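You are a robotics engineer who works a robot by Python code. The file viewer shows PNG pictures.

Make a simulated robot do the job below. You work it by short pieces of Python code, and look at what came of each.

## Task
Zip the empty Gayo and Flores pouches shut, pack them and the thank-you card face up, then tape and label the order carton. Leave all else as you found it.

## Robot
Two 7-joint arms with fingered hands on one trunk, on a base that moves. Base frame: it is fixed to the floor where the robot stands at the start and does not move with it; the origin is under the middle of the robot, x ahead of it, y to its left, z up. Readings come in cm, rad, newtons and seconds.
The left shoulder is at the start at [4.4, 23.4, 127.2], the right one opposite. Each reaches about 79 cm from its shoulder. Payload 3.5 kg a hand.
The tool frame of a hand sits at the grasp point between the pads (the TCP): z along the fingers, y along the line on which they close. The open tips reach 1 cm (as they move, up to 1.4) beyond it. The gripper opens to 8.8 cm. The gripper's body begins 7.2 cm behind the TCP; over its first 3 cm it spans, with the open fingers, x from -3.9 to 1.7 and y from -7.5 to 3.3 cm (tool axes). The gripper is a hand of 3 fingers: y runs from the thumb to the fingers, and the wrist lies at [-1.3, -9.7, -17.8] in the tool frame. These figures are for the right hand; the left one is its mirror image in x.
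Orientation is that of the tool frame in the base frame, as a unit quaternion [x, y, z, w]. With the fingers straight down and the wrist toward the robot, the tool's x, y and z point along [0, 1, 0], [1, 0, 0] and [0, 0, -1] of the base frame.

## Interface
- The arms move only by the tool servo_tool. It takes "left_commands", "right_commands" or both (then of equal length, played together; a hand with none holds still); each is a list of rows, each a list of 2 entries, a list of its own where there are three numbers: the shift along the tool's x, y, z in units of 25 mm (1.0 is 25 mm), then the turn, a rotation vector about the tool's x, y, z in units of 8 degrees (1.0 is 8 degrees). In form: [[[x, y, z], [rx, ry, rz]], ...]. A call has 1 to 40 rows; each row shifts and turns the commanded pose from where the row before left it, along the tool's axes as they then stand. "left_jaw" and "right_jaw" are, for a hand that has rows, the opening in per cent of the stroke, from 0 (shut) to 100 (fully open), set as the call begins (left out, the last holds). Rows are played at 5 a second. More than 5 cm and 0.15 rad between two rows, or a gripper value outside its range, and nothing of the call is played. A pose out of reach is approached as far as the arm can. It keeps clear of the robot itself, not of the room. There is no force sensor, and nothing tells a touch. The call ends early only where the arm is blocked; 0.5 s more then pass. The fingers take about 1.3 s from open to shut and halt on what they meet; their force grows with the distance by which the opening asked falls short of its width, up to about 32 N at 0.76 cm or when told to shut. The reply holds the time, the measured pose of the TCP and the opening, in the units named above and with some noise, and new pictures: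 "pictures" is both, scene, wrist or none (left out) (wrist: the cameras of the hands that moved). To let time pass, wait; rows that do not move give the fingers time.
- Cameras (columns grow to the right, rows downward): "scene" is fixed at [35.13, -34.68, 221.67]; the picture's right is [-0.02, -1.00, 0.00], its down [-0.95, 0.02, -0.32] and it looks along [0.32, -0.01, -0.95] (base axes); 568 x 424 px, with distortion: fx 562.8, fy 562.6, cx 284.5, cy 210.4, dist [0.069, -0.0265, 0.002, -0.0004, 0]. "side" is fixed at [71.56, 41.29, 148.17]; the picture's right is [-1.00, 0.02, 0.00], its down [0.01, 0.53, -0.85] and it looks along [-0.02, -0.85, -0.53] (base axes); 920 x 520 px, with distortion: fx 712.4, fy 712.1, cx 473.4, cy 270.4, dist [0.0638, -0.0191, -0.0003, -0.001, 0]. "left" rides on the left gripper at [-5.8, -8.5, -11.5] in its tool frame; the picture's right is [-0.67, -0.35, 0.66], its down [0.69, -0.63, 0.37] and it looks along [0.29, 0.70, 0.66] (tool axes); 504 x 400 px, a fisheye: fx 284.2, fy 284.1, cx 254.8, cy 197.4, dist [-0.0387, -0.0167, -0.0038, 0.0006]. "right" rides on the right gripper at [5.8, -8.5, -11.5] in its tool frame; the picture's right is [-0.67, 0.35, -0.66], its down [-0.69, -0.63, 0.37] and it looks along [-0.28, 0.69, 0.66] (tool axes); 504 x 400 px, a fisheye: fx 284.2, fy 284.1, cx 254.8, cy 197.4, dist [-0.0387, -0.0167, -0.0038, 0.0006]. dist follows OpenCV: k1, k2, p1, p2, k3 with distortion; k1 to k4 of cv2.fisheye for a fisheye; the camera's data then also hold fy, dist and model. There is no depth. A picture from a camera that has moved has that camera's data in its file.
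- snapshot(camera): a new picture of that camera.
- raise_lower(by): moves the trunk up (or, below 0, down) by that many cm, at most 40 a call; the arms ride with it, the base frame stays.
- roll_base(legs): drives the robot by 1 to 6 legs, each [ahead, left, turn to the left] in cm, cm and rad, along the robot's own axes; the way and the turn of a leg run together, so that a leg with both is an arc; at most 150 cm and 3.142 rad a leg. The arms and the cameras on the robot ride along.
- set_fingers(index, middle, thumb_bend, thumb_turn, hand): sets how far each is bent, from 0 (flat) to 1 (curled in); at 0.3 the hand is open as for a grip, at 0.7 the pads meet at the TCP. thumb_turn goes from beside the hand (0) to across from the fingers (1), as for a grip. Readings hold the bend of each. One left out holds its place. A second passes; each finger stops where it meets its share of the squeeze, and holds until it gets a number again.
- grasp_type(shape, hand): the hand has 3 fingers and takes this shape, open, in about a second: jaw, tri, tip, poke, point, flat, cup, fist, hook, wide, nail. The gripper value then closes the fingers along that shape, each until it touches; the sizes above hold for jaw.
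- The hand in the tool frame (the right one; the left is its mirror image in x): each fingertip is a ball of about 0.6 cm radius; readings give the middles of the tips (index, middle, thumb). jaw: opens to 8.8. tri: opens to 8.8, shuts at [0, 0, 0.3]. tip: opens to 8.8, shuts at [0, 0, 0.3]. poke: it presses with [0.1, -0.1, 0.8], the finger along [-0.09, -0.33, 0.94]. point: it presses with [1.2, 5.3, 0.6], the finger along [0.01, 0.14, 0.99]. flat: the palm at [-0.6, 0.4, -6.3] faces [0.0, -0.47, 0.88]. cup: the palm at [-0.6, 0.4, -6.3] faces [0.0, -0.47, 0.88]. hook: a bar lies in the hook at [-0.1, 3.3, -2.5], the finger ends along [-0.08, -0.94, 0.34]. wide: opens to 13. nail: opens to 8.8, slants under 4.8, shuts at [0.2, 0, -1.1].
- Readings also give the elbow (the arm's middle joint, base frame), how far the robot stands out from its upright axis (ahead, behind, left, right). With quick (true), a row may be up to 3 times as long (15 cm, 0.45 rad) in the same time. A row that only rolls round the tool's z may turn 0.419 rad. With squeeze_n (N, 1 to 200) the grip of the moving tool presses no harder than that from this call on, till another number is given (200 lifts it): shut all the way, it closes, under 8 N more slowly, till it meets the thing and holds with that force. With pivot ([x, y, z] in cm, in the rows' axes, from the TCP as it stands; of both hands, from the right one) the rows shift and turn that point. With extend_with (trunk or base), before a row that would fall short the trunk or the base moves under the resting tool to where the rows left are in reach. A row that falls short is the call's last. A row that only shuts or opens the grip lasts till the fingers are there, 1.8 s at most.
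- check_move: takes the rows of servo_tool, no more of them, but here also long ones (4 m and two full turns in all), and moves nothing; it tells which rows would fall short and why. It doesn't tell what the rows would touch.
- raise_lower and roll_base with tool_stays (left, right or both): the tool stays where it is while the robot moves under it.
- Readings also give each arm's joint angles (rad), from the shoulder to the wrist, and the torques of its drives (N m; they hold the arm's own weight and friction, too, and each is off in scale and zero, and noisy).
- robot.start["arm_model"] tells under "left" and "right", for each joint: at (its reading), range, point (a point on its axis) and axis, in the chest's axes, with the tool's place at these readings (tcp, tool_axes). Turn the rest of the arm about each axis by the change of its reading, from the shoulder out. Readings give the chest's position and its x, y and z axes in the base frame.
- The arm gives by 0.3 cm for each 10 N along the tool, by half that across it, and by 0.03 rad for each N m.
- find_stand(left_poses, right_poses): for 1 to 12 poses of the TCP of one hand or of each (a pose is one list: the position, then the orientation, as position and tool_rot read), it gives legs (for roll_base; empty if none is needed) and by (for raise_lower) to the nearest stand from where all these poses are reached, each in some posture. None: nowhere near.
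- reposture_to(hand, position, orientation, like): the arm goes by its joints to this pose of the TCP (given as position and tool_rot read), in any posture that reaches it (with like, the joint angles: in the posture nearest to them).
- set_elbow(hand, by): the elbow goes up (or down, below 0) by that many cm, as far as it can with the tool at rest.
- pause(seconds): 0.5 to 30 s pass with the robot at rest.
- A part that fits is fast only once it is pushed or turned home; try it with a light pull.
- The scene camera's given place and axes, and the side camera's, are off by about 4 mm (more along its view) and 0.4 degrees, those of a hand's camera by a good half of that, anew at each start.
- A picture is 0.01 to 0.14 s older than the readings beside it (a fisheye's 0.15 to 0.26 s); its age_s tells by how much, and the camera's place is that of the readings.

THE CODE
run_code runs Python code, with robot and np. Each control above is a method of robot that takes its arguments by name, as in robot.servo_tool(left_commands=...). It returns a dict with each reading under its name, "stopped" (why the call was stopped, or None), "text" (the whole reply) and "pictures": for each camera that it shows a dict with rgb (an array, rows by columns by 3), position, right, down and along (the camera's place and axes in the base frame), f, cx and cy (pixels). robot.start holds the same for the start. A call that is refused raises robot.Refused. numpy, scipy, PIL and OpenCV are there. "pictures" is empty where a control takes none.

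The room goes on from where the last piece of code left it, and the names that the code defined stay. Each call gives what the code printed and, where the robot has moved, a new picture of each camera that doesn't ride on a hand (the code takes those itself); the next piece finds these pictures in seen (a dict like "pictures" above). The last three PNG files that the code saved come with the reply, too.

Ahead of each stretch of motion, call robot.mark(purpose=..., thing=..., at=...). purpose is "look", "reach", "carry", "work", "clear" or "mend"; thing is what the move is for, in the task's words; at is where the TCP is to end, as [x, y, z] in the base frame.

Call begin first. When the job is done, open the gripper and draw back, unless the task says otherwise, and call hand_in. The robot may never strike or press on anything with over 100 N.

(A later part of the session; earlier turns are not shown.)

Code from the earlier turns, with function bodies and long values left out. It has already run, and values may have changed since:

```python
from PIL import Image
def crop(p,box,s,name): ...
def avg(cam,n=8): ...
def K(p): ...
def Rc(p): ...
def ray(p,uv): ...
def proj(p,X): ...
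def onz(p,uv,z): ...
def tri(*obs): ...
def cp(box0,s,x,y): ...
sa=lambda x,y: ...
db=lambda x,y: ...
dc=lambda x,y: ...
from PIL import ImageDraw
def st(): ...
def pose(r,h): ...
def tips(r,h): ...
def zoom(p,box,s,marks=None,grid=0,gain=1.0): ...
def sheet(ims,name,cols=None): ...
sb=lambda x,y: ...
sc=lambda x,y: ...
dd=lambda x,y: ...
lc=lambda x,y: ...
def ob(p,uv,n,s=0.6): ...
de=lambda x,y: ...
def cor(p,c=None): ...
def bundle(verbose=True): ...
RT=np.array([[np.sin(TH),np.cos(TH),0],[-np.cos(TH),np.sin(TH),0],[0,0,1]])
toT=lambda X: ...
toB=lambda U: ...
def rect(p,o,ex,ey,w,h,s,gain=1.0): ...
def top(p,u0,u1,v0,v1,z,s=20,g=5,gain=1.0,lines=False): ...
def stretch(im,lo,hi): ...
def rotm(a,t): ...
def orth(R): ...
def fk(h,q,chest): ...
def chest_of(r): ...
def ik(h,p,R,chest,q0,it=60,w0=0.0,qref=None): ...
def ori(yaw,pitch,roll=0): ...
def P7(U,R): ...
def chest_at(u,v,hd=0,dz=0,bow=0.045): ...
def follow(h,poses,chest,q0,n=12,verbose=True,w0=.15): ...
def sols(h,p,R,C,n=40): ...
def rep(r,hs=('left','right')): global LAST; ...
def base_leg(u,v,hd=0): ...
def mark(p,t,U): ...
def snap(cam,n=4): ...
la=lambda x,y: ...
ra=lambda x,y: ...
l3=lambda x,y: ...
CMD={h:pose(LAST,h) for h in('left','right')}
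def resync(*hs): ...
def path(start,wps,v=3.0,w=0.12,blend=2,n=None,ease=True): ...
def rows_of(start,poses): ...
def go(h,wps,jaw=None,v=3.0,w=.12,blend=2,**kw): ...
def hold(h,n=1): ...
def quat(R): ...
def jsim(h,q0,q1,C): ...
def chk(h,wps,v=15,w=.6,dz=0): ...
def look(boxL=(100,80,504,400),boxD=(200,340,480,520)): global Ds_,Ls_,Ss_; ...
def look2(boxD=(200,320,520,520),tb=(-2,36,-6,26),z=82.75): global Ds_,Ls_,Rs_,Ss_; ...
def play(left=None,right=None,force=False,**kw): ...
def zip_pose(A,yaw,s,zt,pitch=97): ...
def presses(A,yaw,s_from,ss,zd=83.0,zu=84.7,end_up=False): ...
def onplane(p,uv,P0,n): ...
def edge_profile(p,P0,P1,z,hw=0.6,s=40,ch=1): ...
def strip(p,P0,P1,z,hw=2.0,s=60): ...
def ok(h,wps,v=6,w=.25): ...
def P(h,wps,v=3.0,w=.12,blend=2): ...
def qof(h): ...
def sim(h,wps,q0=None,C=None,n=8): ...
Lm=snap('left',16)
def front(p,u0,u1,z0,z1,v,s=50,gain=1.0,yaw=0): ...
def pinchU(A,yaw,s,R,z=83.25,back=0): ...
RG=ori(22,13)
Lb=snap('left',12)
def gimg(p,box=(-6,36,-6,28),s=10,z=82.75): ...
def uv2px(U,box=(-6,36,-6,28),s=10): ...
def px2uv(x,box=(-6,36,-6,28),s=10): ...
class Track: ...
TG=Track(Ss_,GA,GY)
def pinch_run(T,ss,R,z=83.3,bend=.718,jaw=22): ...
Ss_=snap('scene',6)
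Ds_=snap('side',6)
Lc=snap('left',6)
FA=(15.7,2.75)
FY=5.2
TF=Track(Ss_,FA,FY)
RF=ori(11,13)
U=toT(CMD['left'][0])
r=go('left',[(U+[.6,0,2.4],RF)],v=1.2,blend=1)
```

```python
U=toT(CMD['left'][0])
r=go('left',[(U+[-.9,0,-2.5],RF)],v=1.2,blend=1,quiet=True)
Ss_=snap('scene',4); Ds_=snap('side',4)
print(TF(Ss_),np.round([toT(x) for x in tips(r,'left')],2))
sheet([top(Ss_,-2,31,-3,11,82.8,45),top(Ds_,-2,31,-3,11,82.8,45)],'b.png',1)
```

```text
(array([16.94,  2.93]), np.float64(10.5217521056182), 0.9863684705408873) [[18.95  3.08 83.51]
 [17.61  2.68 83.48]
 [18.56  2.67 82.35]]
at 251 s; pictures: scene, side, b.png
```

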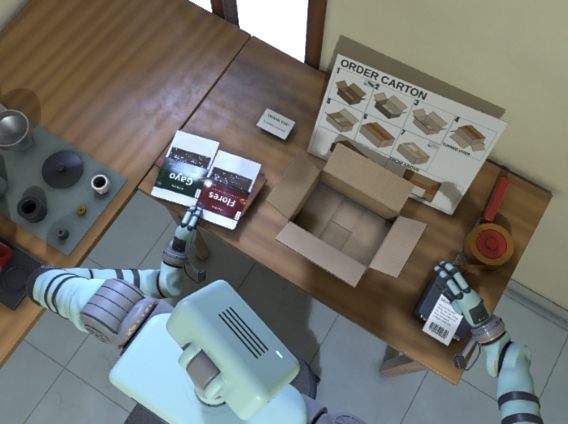

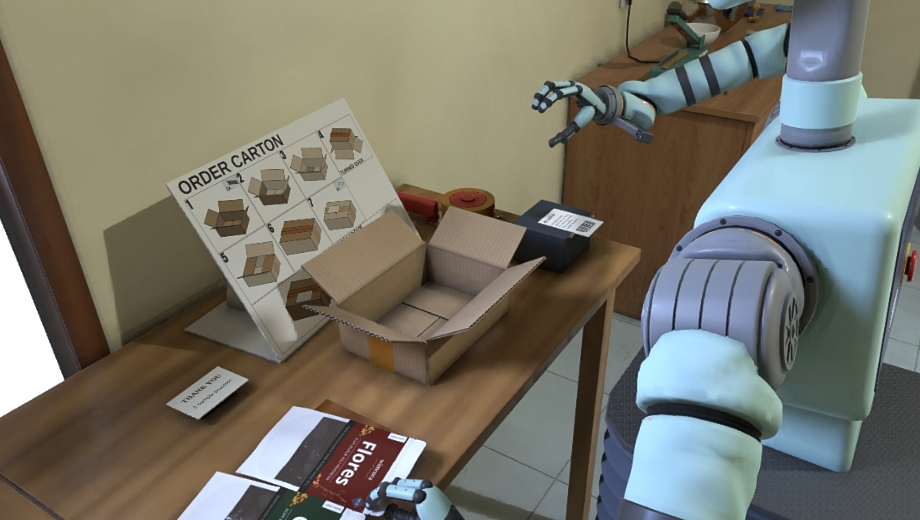

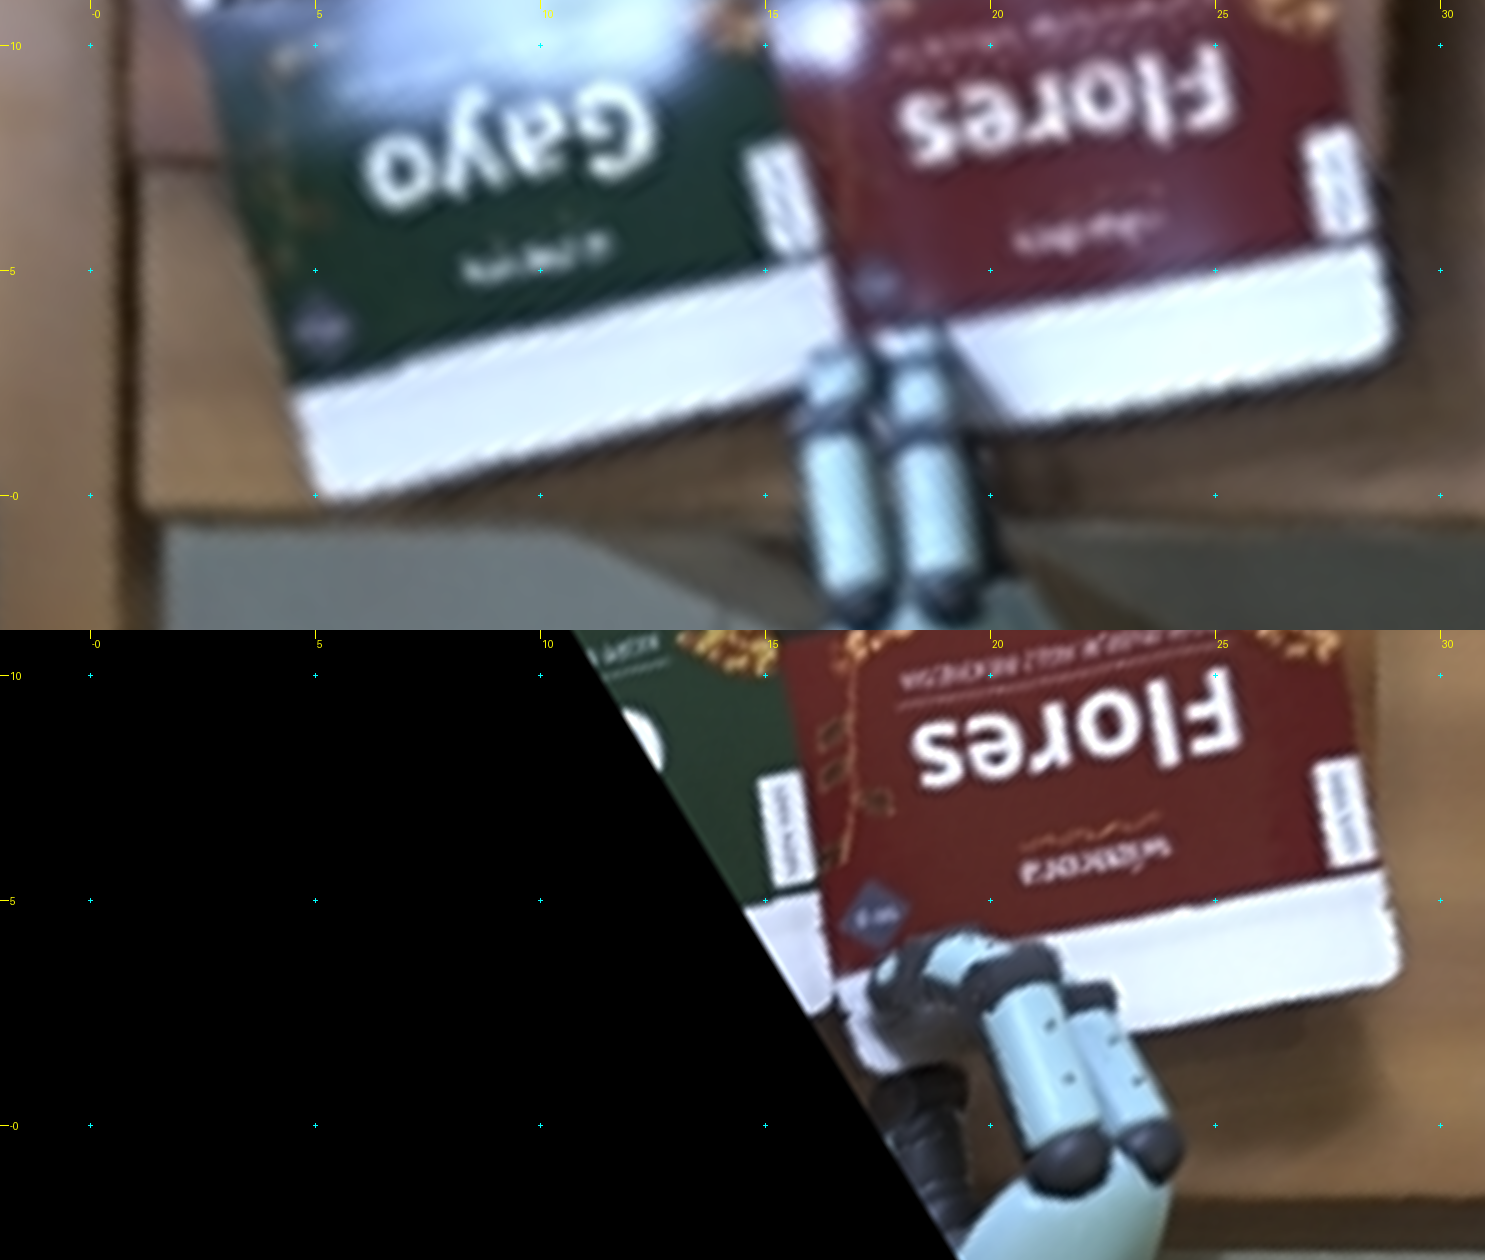

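```python
FA=(16.75,2.85); FY=11.2; TF=Track(Ss_,FA,FY)
mark('work','Flores pouch zip',[28,5,83.3])
r=pinch_run(TF,[2.4,3.5,4.6,5.7,6.8],ori(13,13),z=83.35)
Lc=snap('left',1); Sx=snap('scene',1)
sheet([zoom(Lc,(130,60,504,400),2.8,None,20,1.6),top(Sx,-2,31,-6,24,82.75,25)],'b.png')
```

```text
s 2.4 A [16.76  2.84] yaw 11.4 cc 0.999 w 1.92 bend [0.7, 0.71, 0.7] s [2.99 1.58 2.57] n [ 0.26  0.17 -0.03] z [83.9  83.81 82.6 ] t 255.2
s 3.5 A [16.79  3.07] yaw 10.6 cc 0.972 w 1.97 bend [0.7, 0.71, 0.69] s [3.95 2.6  3.53] n [ 0.22  0.09 -0.13] z [83.74 83.79 82.52] t 257.6
s 4.6 A [16.76  3.04] yaw 10.3 cc 0.967 w 2.01 bend [0.69, 0.7, 0.69] s [4.99 3.64 4.65] n [ 0.35  0.3  -0.02] z [83.99 83.88 82.54] t 259.9
s 5.7 A [16.83  2.97] yaw 10.8 cc 0.964 w 2.16 bend [0.7, 0.7, 0.7] s [6.18 4.82 5.74] n [ 0.28  0.1  -0.03] z [83.69 83.67 82.37] t 262.1
s 6.8 A [16.97  2.74] yaw 12.1 cc 0.965 w 1.89 bend [0.7, 0.7, 0.69] s [7.39 6.   7.02] n [ 0.25  0.18 -0.24] z [83.9  83.86 82.6 ] t 264.2
at 264 s; pictures: scene, side, b.png
```

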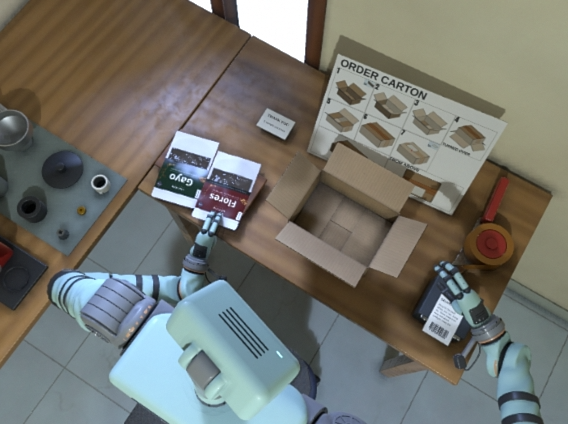

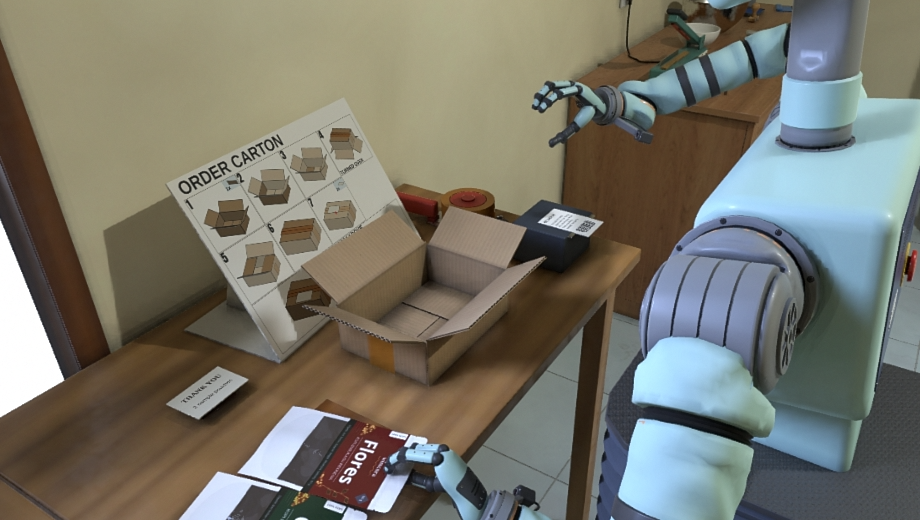

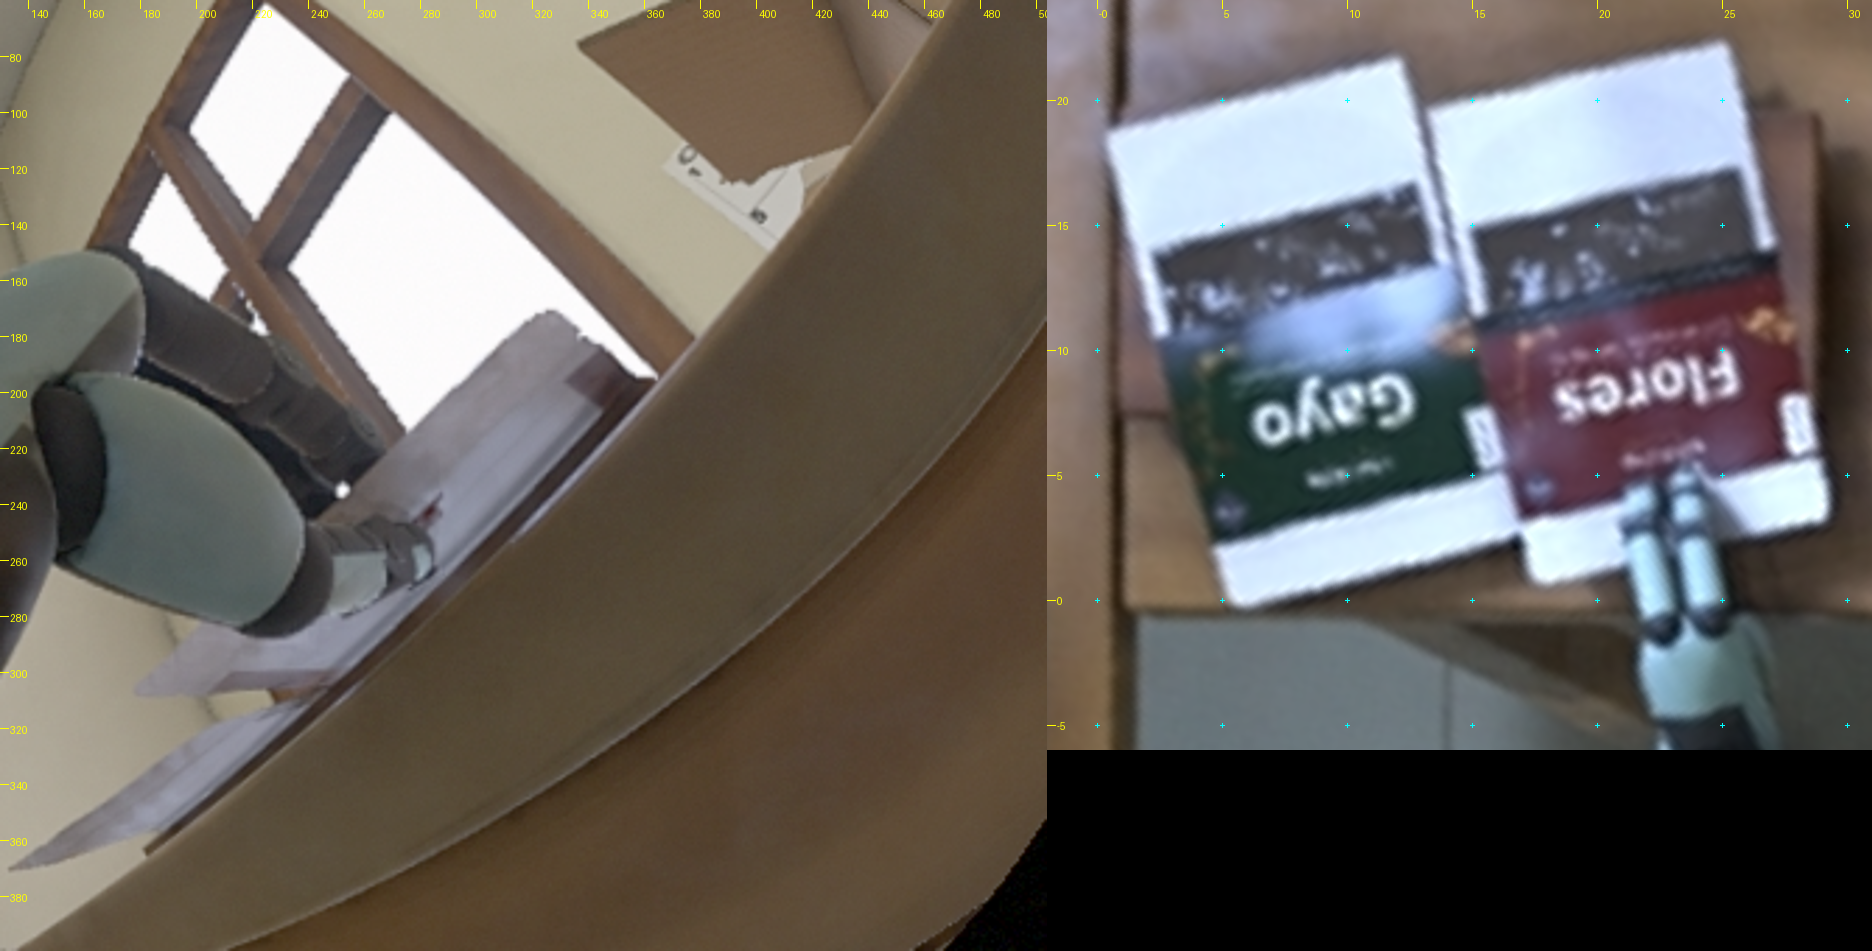

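```python
r=pinch_run(TF,[7.9,9.0,10.1,11.2],ori(12,13),z=83.35)
r=play(left=hold('left',2),lj=26)
look2(tb=(-2,31,-6,24),boxD=(160,380,480,520))
```

```text
s 7.9 A [17.29  2.57] yaw 13.2 cc 0.959 w 1.91 bend [0.7, 0.7, 0.68] s [8.38 6.97 7.99] n [ 0.29  0.22 -0.09] z [83.81 83.81 82.38] t 266.4
s 9.0 A [17.27  2.63] yaw 12.9 cc 0.964 w 2.00 bend [0.7, 0.71, 0.7] s [9.62 8.04 9.13] n [ 0.27  0.13 -0.03] z [83.71 83.62 82.59] t 268.7
s 10.1 A [17.65  2.27] yaw 14.1 cc 0.964 w 2.12 bend [0.7, 0.71, 0.69] s [10.64  9.22 10.28] n [0.37 0.25 0.06] z [83.97 83.74 82.55] t 270.7
s 11.2 A [17.78  2.08] yaw 14.6 cc 0.960 w 2.00 bend [0.7, 0.71, 0.69] s [11.85 10.23 11.36] n [ 0.23  0.17 -0.12] z [83.83 83.76 82.57] t 273.0
t 274.0 stopped: None
  left tcp [28.71  4.76 83.27] z [-0.2   0.95 -0.23] y [-0.05  0.22  0.97] w 2.43 bend [0.6, 0.6, 0.59, 1.0] 
     q [ 0.04  0.68 -0.99  1.87 -1.27 -1.71  2.53] elb [ 10. -29.  90.]
   off left [ 0.15  0.1  -0.2 ] [-0.12 -0.09  0.09]
at 274 s; pictures: scene, side, a.png
```

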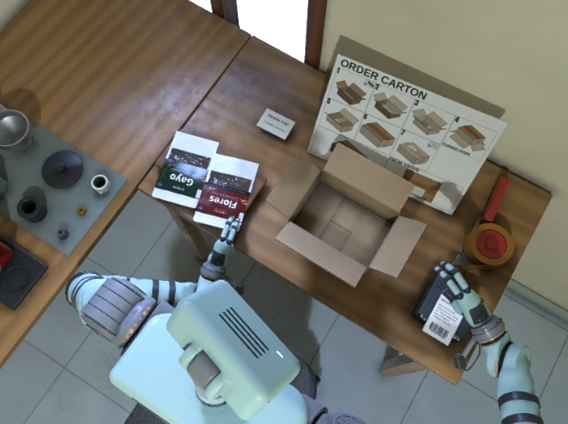

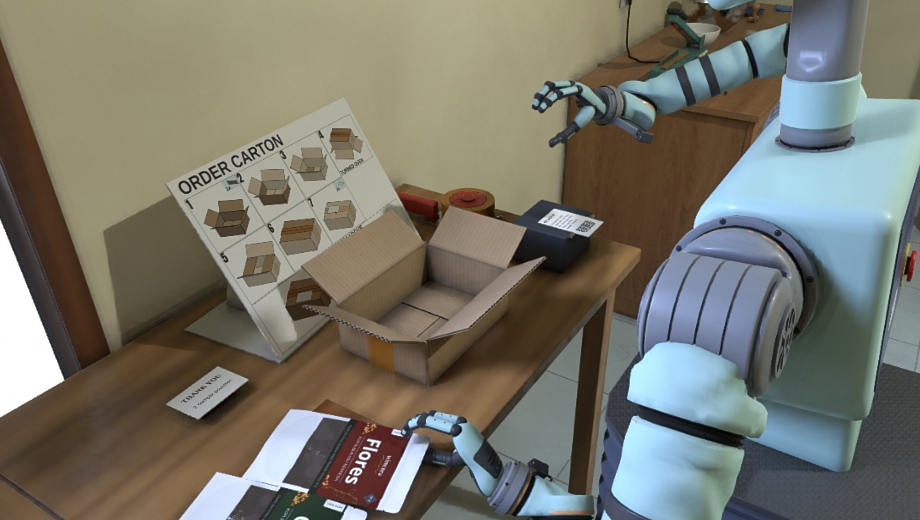

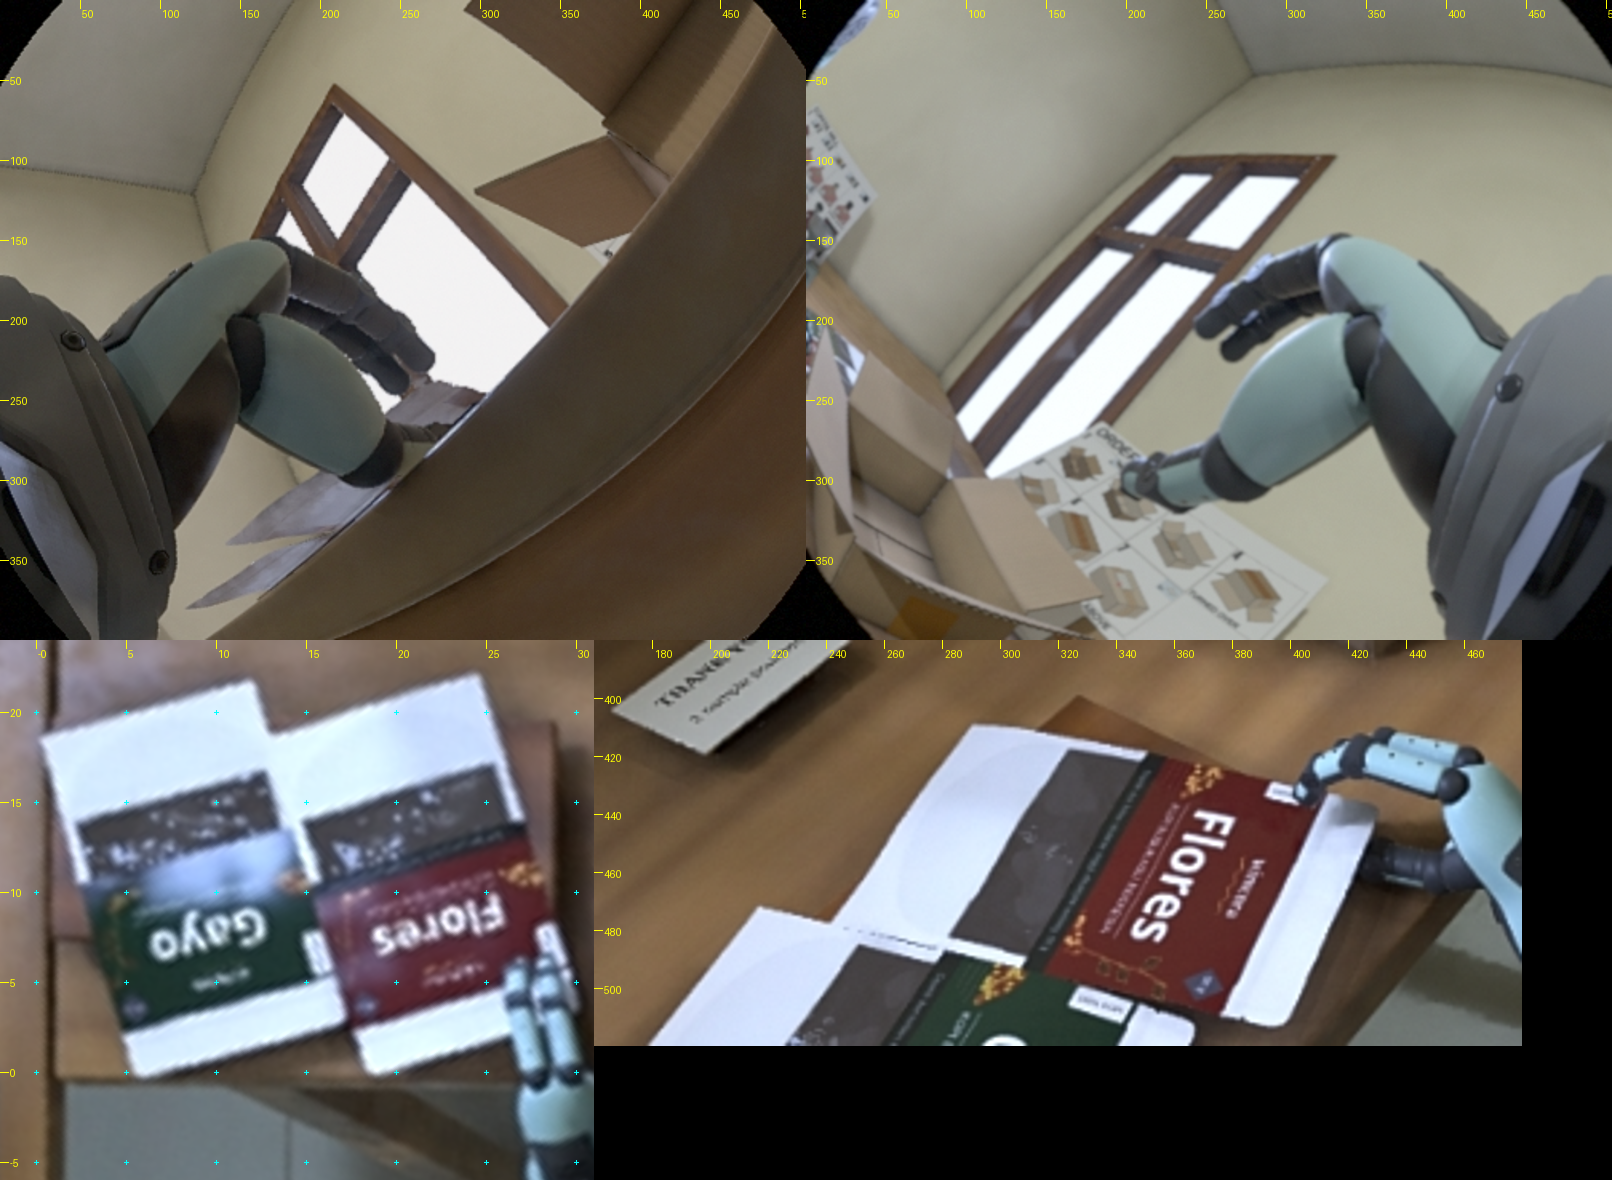

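```python
Rv=ori(16,18)
mark('look','pouch zips',[7,2,87.3])
r=go('left',[([29.3,0.6,83.4],ori(12,13),1.5),([27,0,86.8],Rv),([20.3,1.8,87.4],Rv)],v=2.5,quiet=True)
LmF=snap('left',12)
r=go('left',[([7,2,87.3],Rv)],v=3,quiet=True)
LmG=snap('left',12); Ss_=snap('scene',4)
print(toT(LmF['position']),toT(LmG['position']))
sheet([front(Lm,3,17.5,81.5,84,-0.5,110,1.3,17),front(LmG,3.3,17.8,81.5,84,-0.7,110,1.3,14.5),front(LmF,17,31.5,81.5,84,-0.4,110,1.3,15.5),top(Ss_,-2,31,-3,24,82.75,25)],'b.png',1)
```

```text
[29.86 -9.38 82.75] [16.41 -9.42 82.55]
at 279 s; pictures: scene, side, b.png
```

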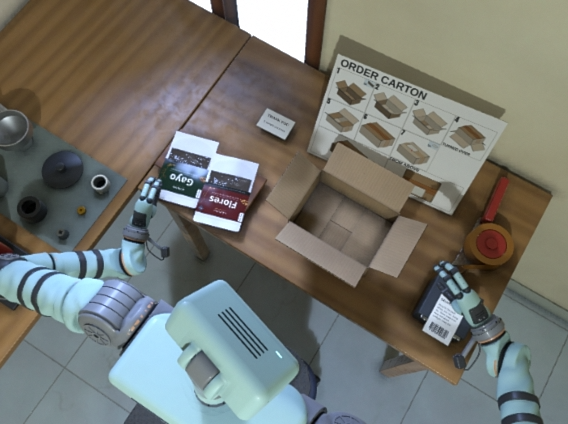

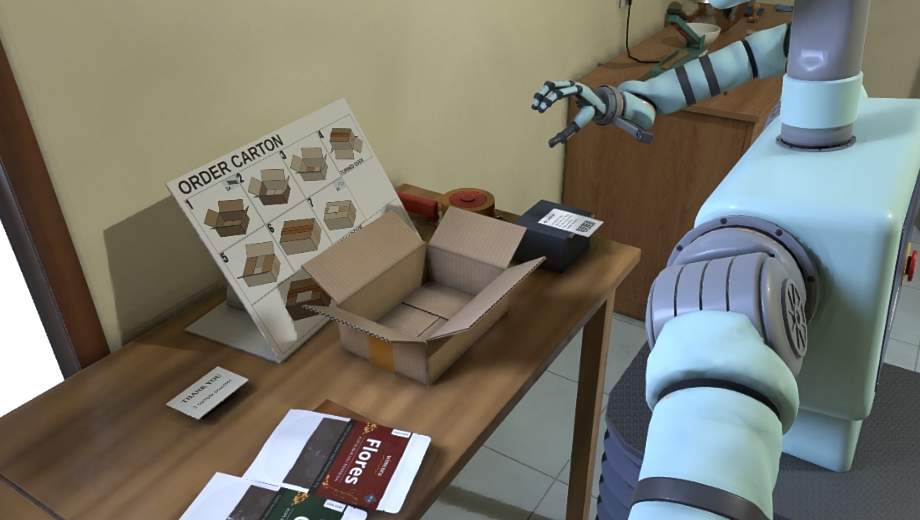

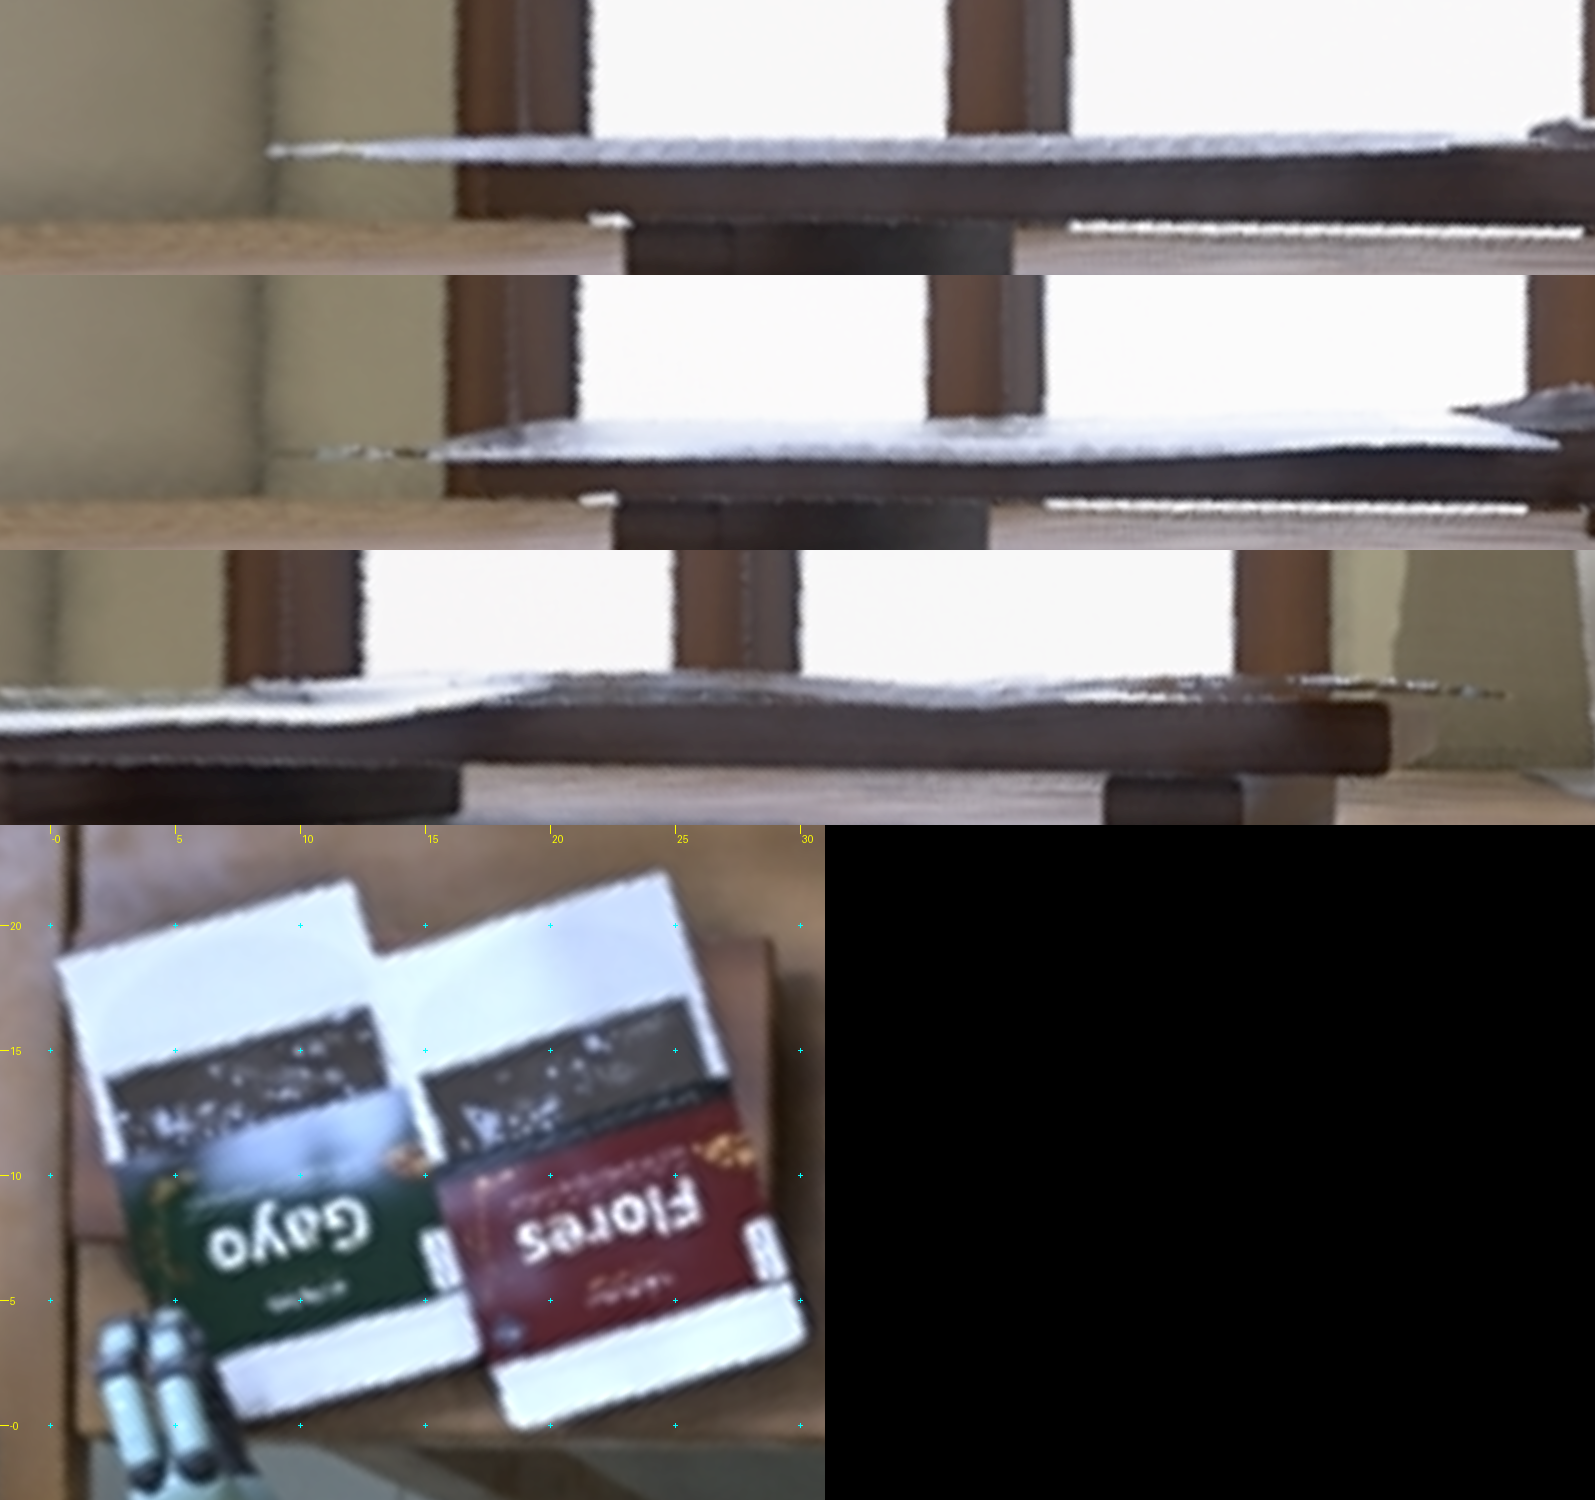

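```python
def strip(p,A,yaw,z,s0=-.5,s1=12.5,n0=-2.6,n1=2.2,sc=90,lo=None):
    d=RT@np.array([np.cos(np.radians(yaw)),np.sin(np.radians(yaw)),0]); n=RT@np.array([-np.sin(np.radians(yaw)),np.cos(np.radians(yaw)),0])
    im=np.array(rect(p,toB([A[0],A[1],z])+d*s0+n*n1,d,-n,s1-s0,n1-n0,sc)).astype(float)
    m=np.median(im[int(sc*1.5):int(sc*3.5),sc*2:-sc*2].reshape(-1,3),0)
    im=np.clip(128+(im/m.mean()-1)*400,0,255).astype(np.uint8); im=Image.fromarray(im); dr=ImageDraw.Draw(im)
    dr.line([(0,n1*sc),(20,n1*sc)],fill='red')
    return im
sheet([strip(Lb,(4.55,1.96),17.4,82.6),strip(Lb,(16.6,3.2),3,82.7)],'b.png',1)
```

```text
code102:5: RuntimeWarning: divide by zero encountered in divide
  im=np.clip(128+(im/m.mean()-1)*400,0,255).astype(np.uint8); im=Image.fromarray(im); dr=ImageDraw.Draw(im)
code102:5: RuntimeWarning: invalid value encountered in divide
  im=np.clip(128+(im/m.mean()-1)*400,0,255).astype(np.uint8); im=Image.fromarray(im); dr=ImageDraw.Draw(im)
code102:5: RuntimeWarning: invalid value encountered in cast
  im=np.clip(128+(im/m.mean()-1)*400,0,255).astype(np.uint8); im=Image.fromarray(im); dr=ImageDraw.Draw(im)
at 279 s; pictures: b.png
```

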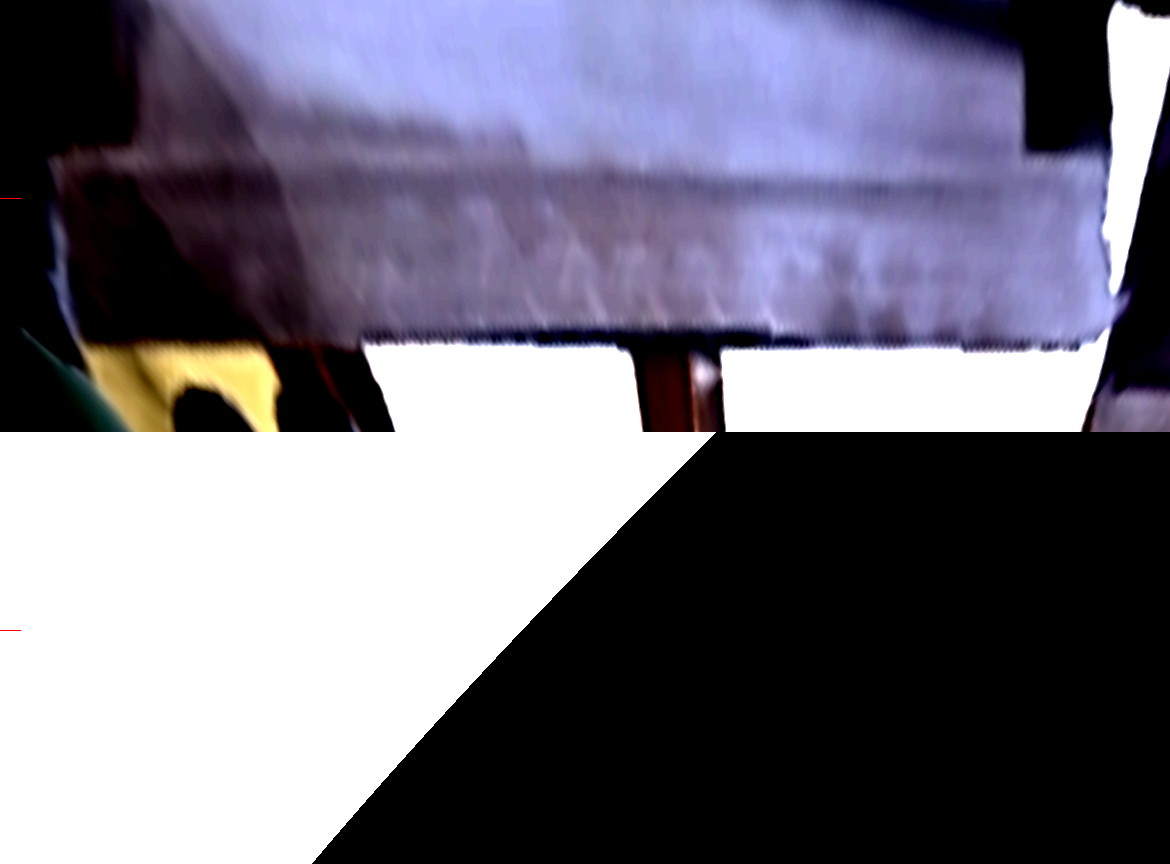

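```python
GA2,GY2,cc=TG(Ss_); print(GA2,GY2,cc)
GA2=(4.9,1.76); GY2=14.5
mark('reach','Gayo pouch',pinchU(GA2,GY2,6,RG,83.4,-1.5))
r=go('left',[(pinchU(GA2,GY2,1.2,RG,85.3,4.0),RG),(pinchU(GA2,GY2,1.0,RG,83.3,3.9),RG,1.5),(pinchU(GA2,GY2,1.0,RG,83.2,.3),RG,1.2)],jaw=30,v=2)
Lb2=snap('left',12)
sheet([strip(Lb,(4.55,1.96),17.4,82.6),strip(Lb2,GA2,GY2,82.4)],'b.png',1)
sheet([zoom(Lb,(230,40,480,290),3.8,None,20,1.6),zoom(Lb2,(230,40,480,290),3.8,None,20,1.6)],'c.png')
```

```text
[5.08 1.78] 14.775280995825646 0.9390163874536566
t 280.6 stopped: None
  left tcp [ 6.2   1.52 83.14] z [-0.37  0.9  -0.23] y [-0.09  0.21  0.97] w 2.75 bend [0.58, 0.58, 0.59, 1.0] 
     q [-0.26  1.   -0.63  1.78 -1.14 -1.74  2.98] elb [  2. -35.  98.]
   off left [ 0.15  0.06 -0.18] [-0.32 -0.1   0.1 ]
at 281 s; pictures: scene, side, b.png, c.png
```

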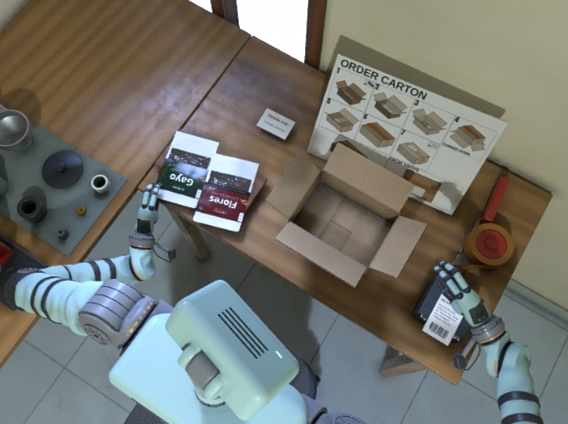

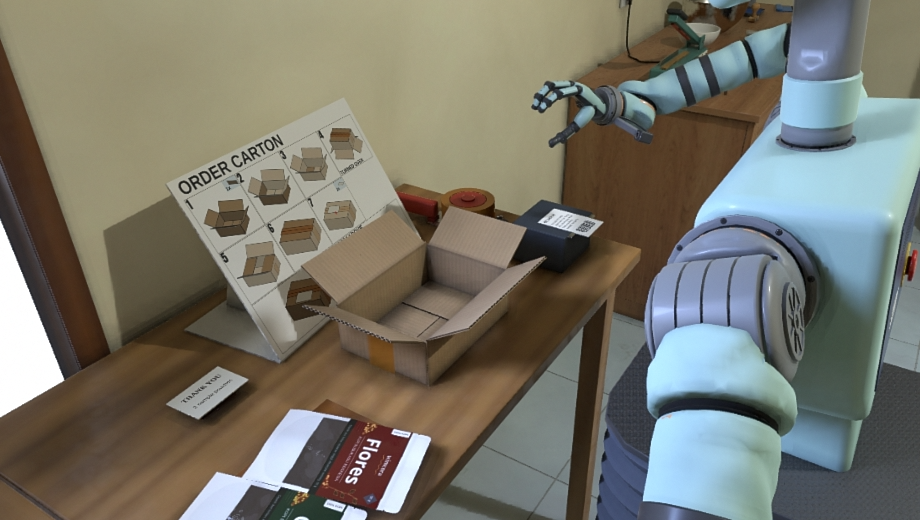

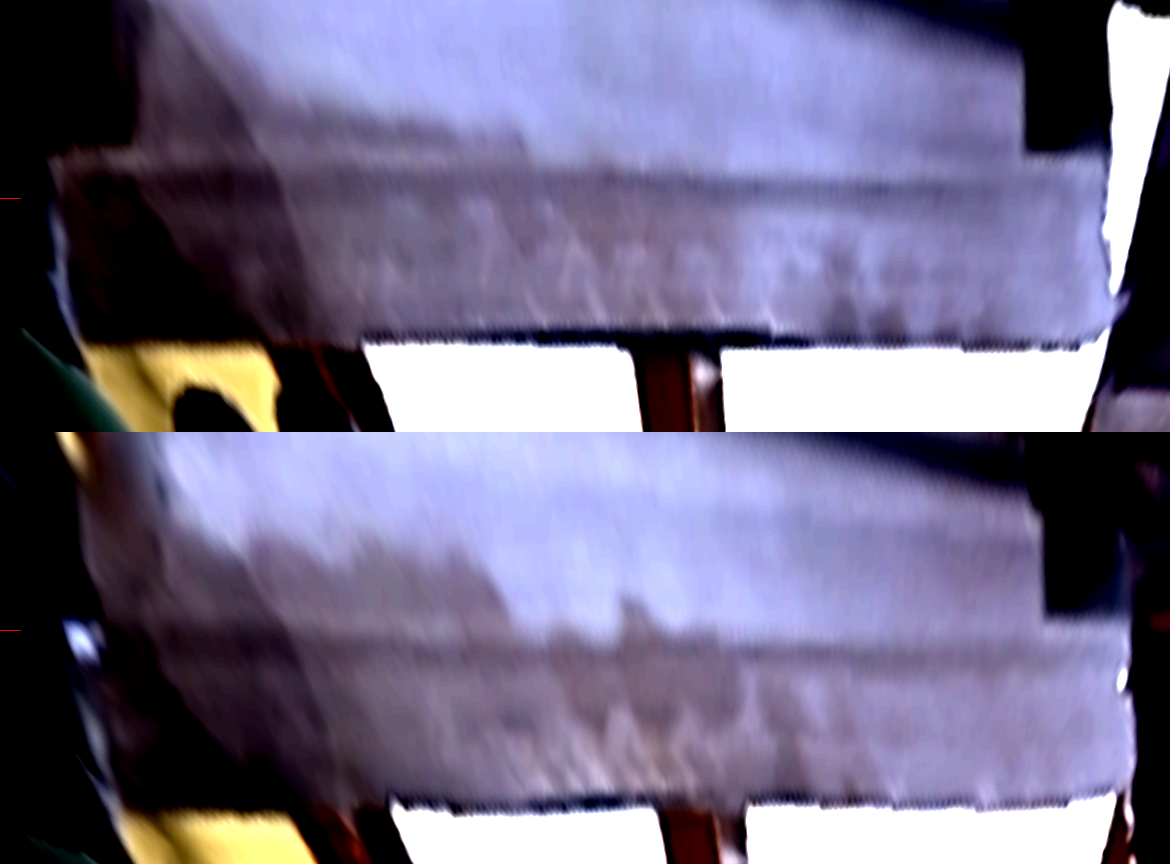

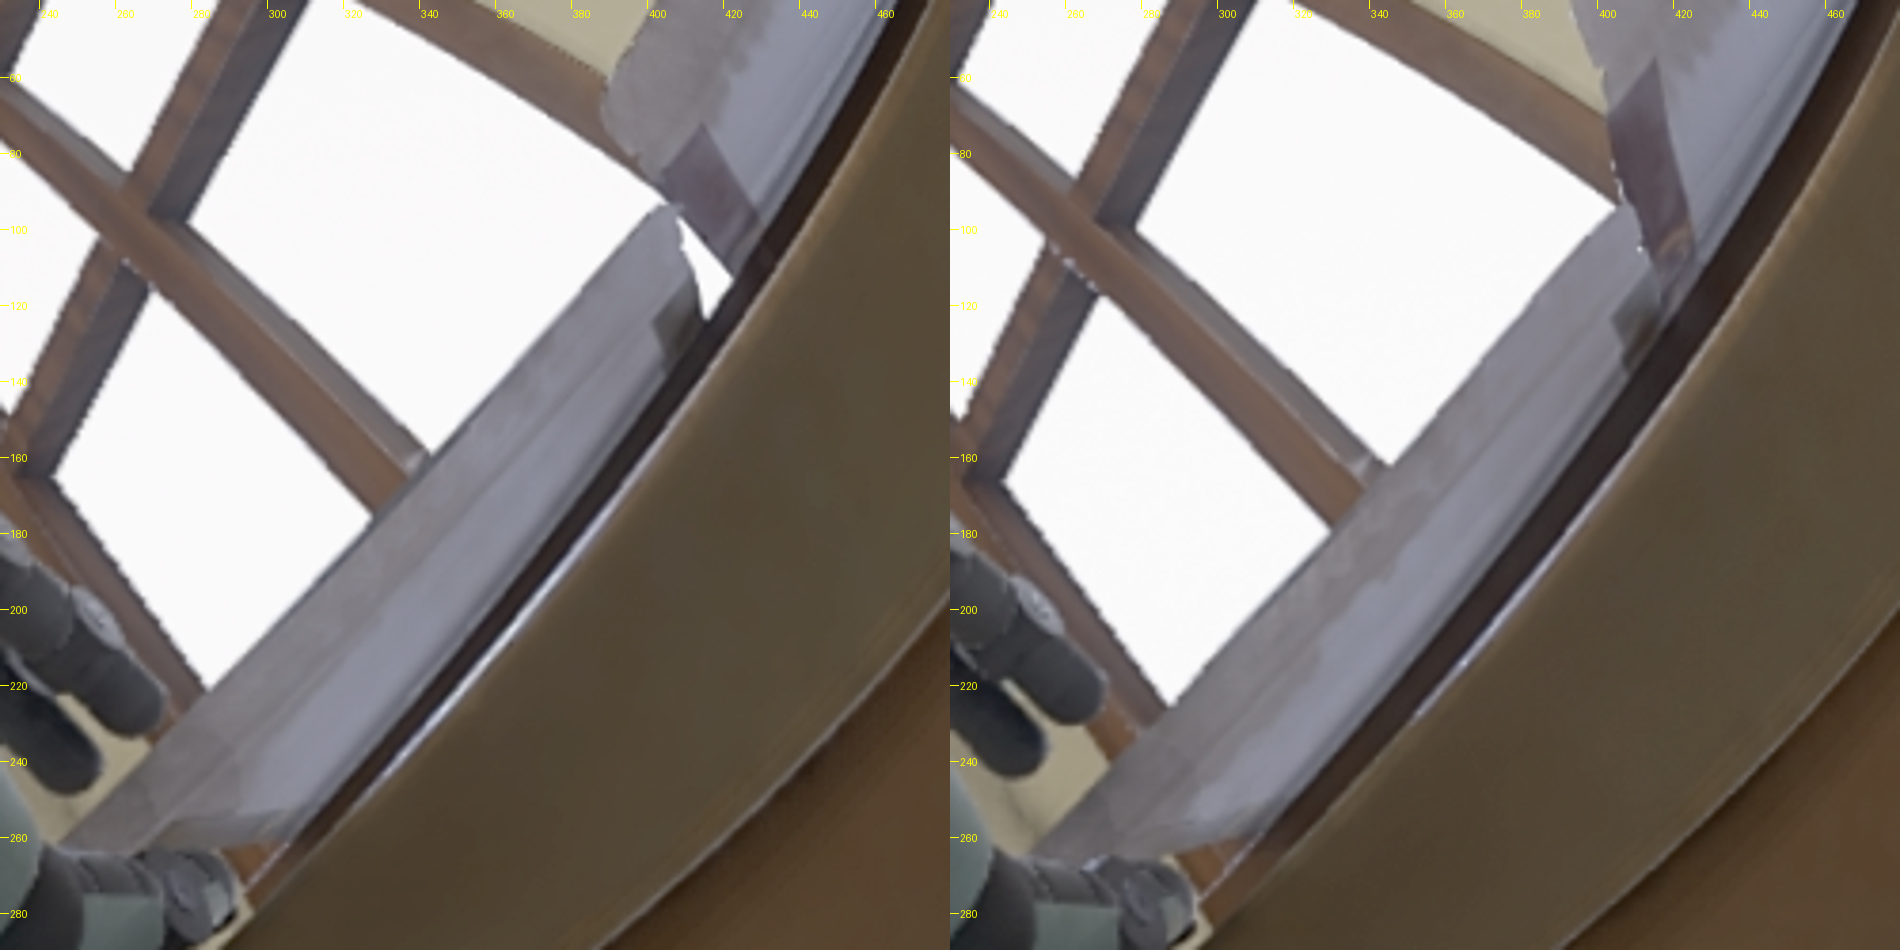

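```python
Ss_=snap('scene',4); TG=Track(Ss_,GA2,GY2)
mark('work','Gayo pouch zip',pinchU(GA2,GY2,10.8,RG))
r=play(left=[(toB(pinchU(GA2,GY2,1.1,RG,83.2)-np.array([.12,-.04,0])),RG)],lj=20,squeeze_n=26,quiet=True)
r=robot.set_fingers(hand='left',index=.729,middle=.729,thumb_bend=.729); LAST=r
print(r['left_bend'],np.array(r['left_fingertips']))
Lc=snap('left',1)
r=pinch_run(TG,[2.35],RG,z=83.25,bend=.729); print(np.array(r['left_fingertips']))
Lc2=snap('left',1); Sx=snap('scene',1)
sheet([zoom(Lc,(180,140,380,340),4,None,20,1.6),zoom(Lc2,(180,140,380,340),4,None,20,1.6),top(Sx,-2,31,-6,24,82.75,25)],'b.png',2)
```

```text
[0.71, 0.71, 0.7, 1.0] [[-0.55  0.42  0.22]
 [ 0.96  0.38  0.09]
 [-0.06 -0.87  0.37]]
Traceback (most recent call last):
  File "code104", line 7, in <module>
    r=pinch_run(TG,[2.35],RG,z=83.25,bend=.729); print(np.array(r['left_fingertips']))
AssertionError: (array([-0.  , -1.3 ,  0.05]), 0.8755409790366231)
at 283 s; pictures: scene, side
```

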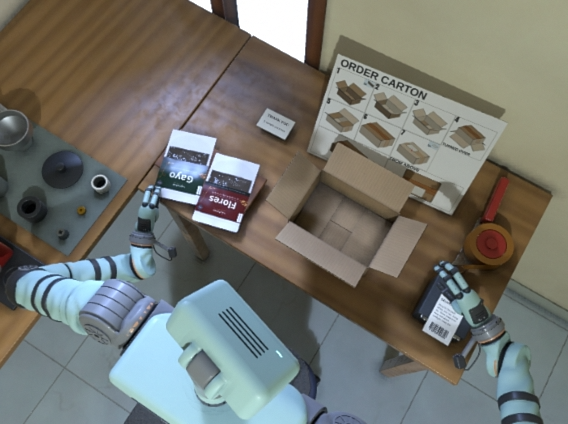

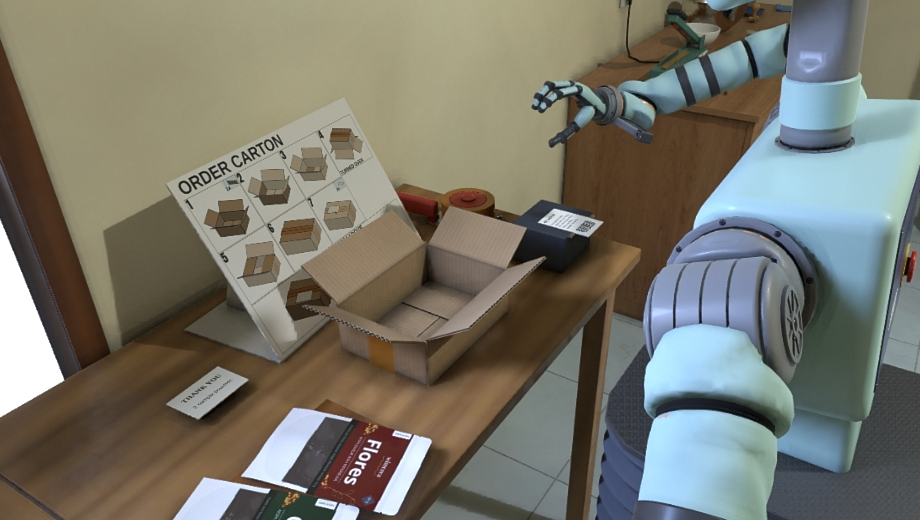

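```python
Lc2=snap('left',1); Sx=snap('scene',2); print(TG(Sx))
sheet([zoom(Lc,(180,140,380,340),4,None,20,1.6),zoom(Lc2,(180,140,380,340),4,None,20,1.6),top(Sx,-2,31,-6,24,82.75,25),top(Ss_,-2,31,-6,24,82.75,25)],'b.png',2)
```

```text
(array([4.79, 2.04]), np.float64(17.727817985622536), 0.8819199309079974)
at 285 s; pictures: b.png
```

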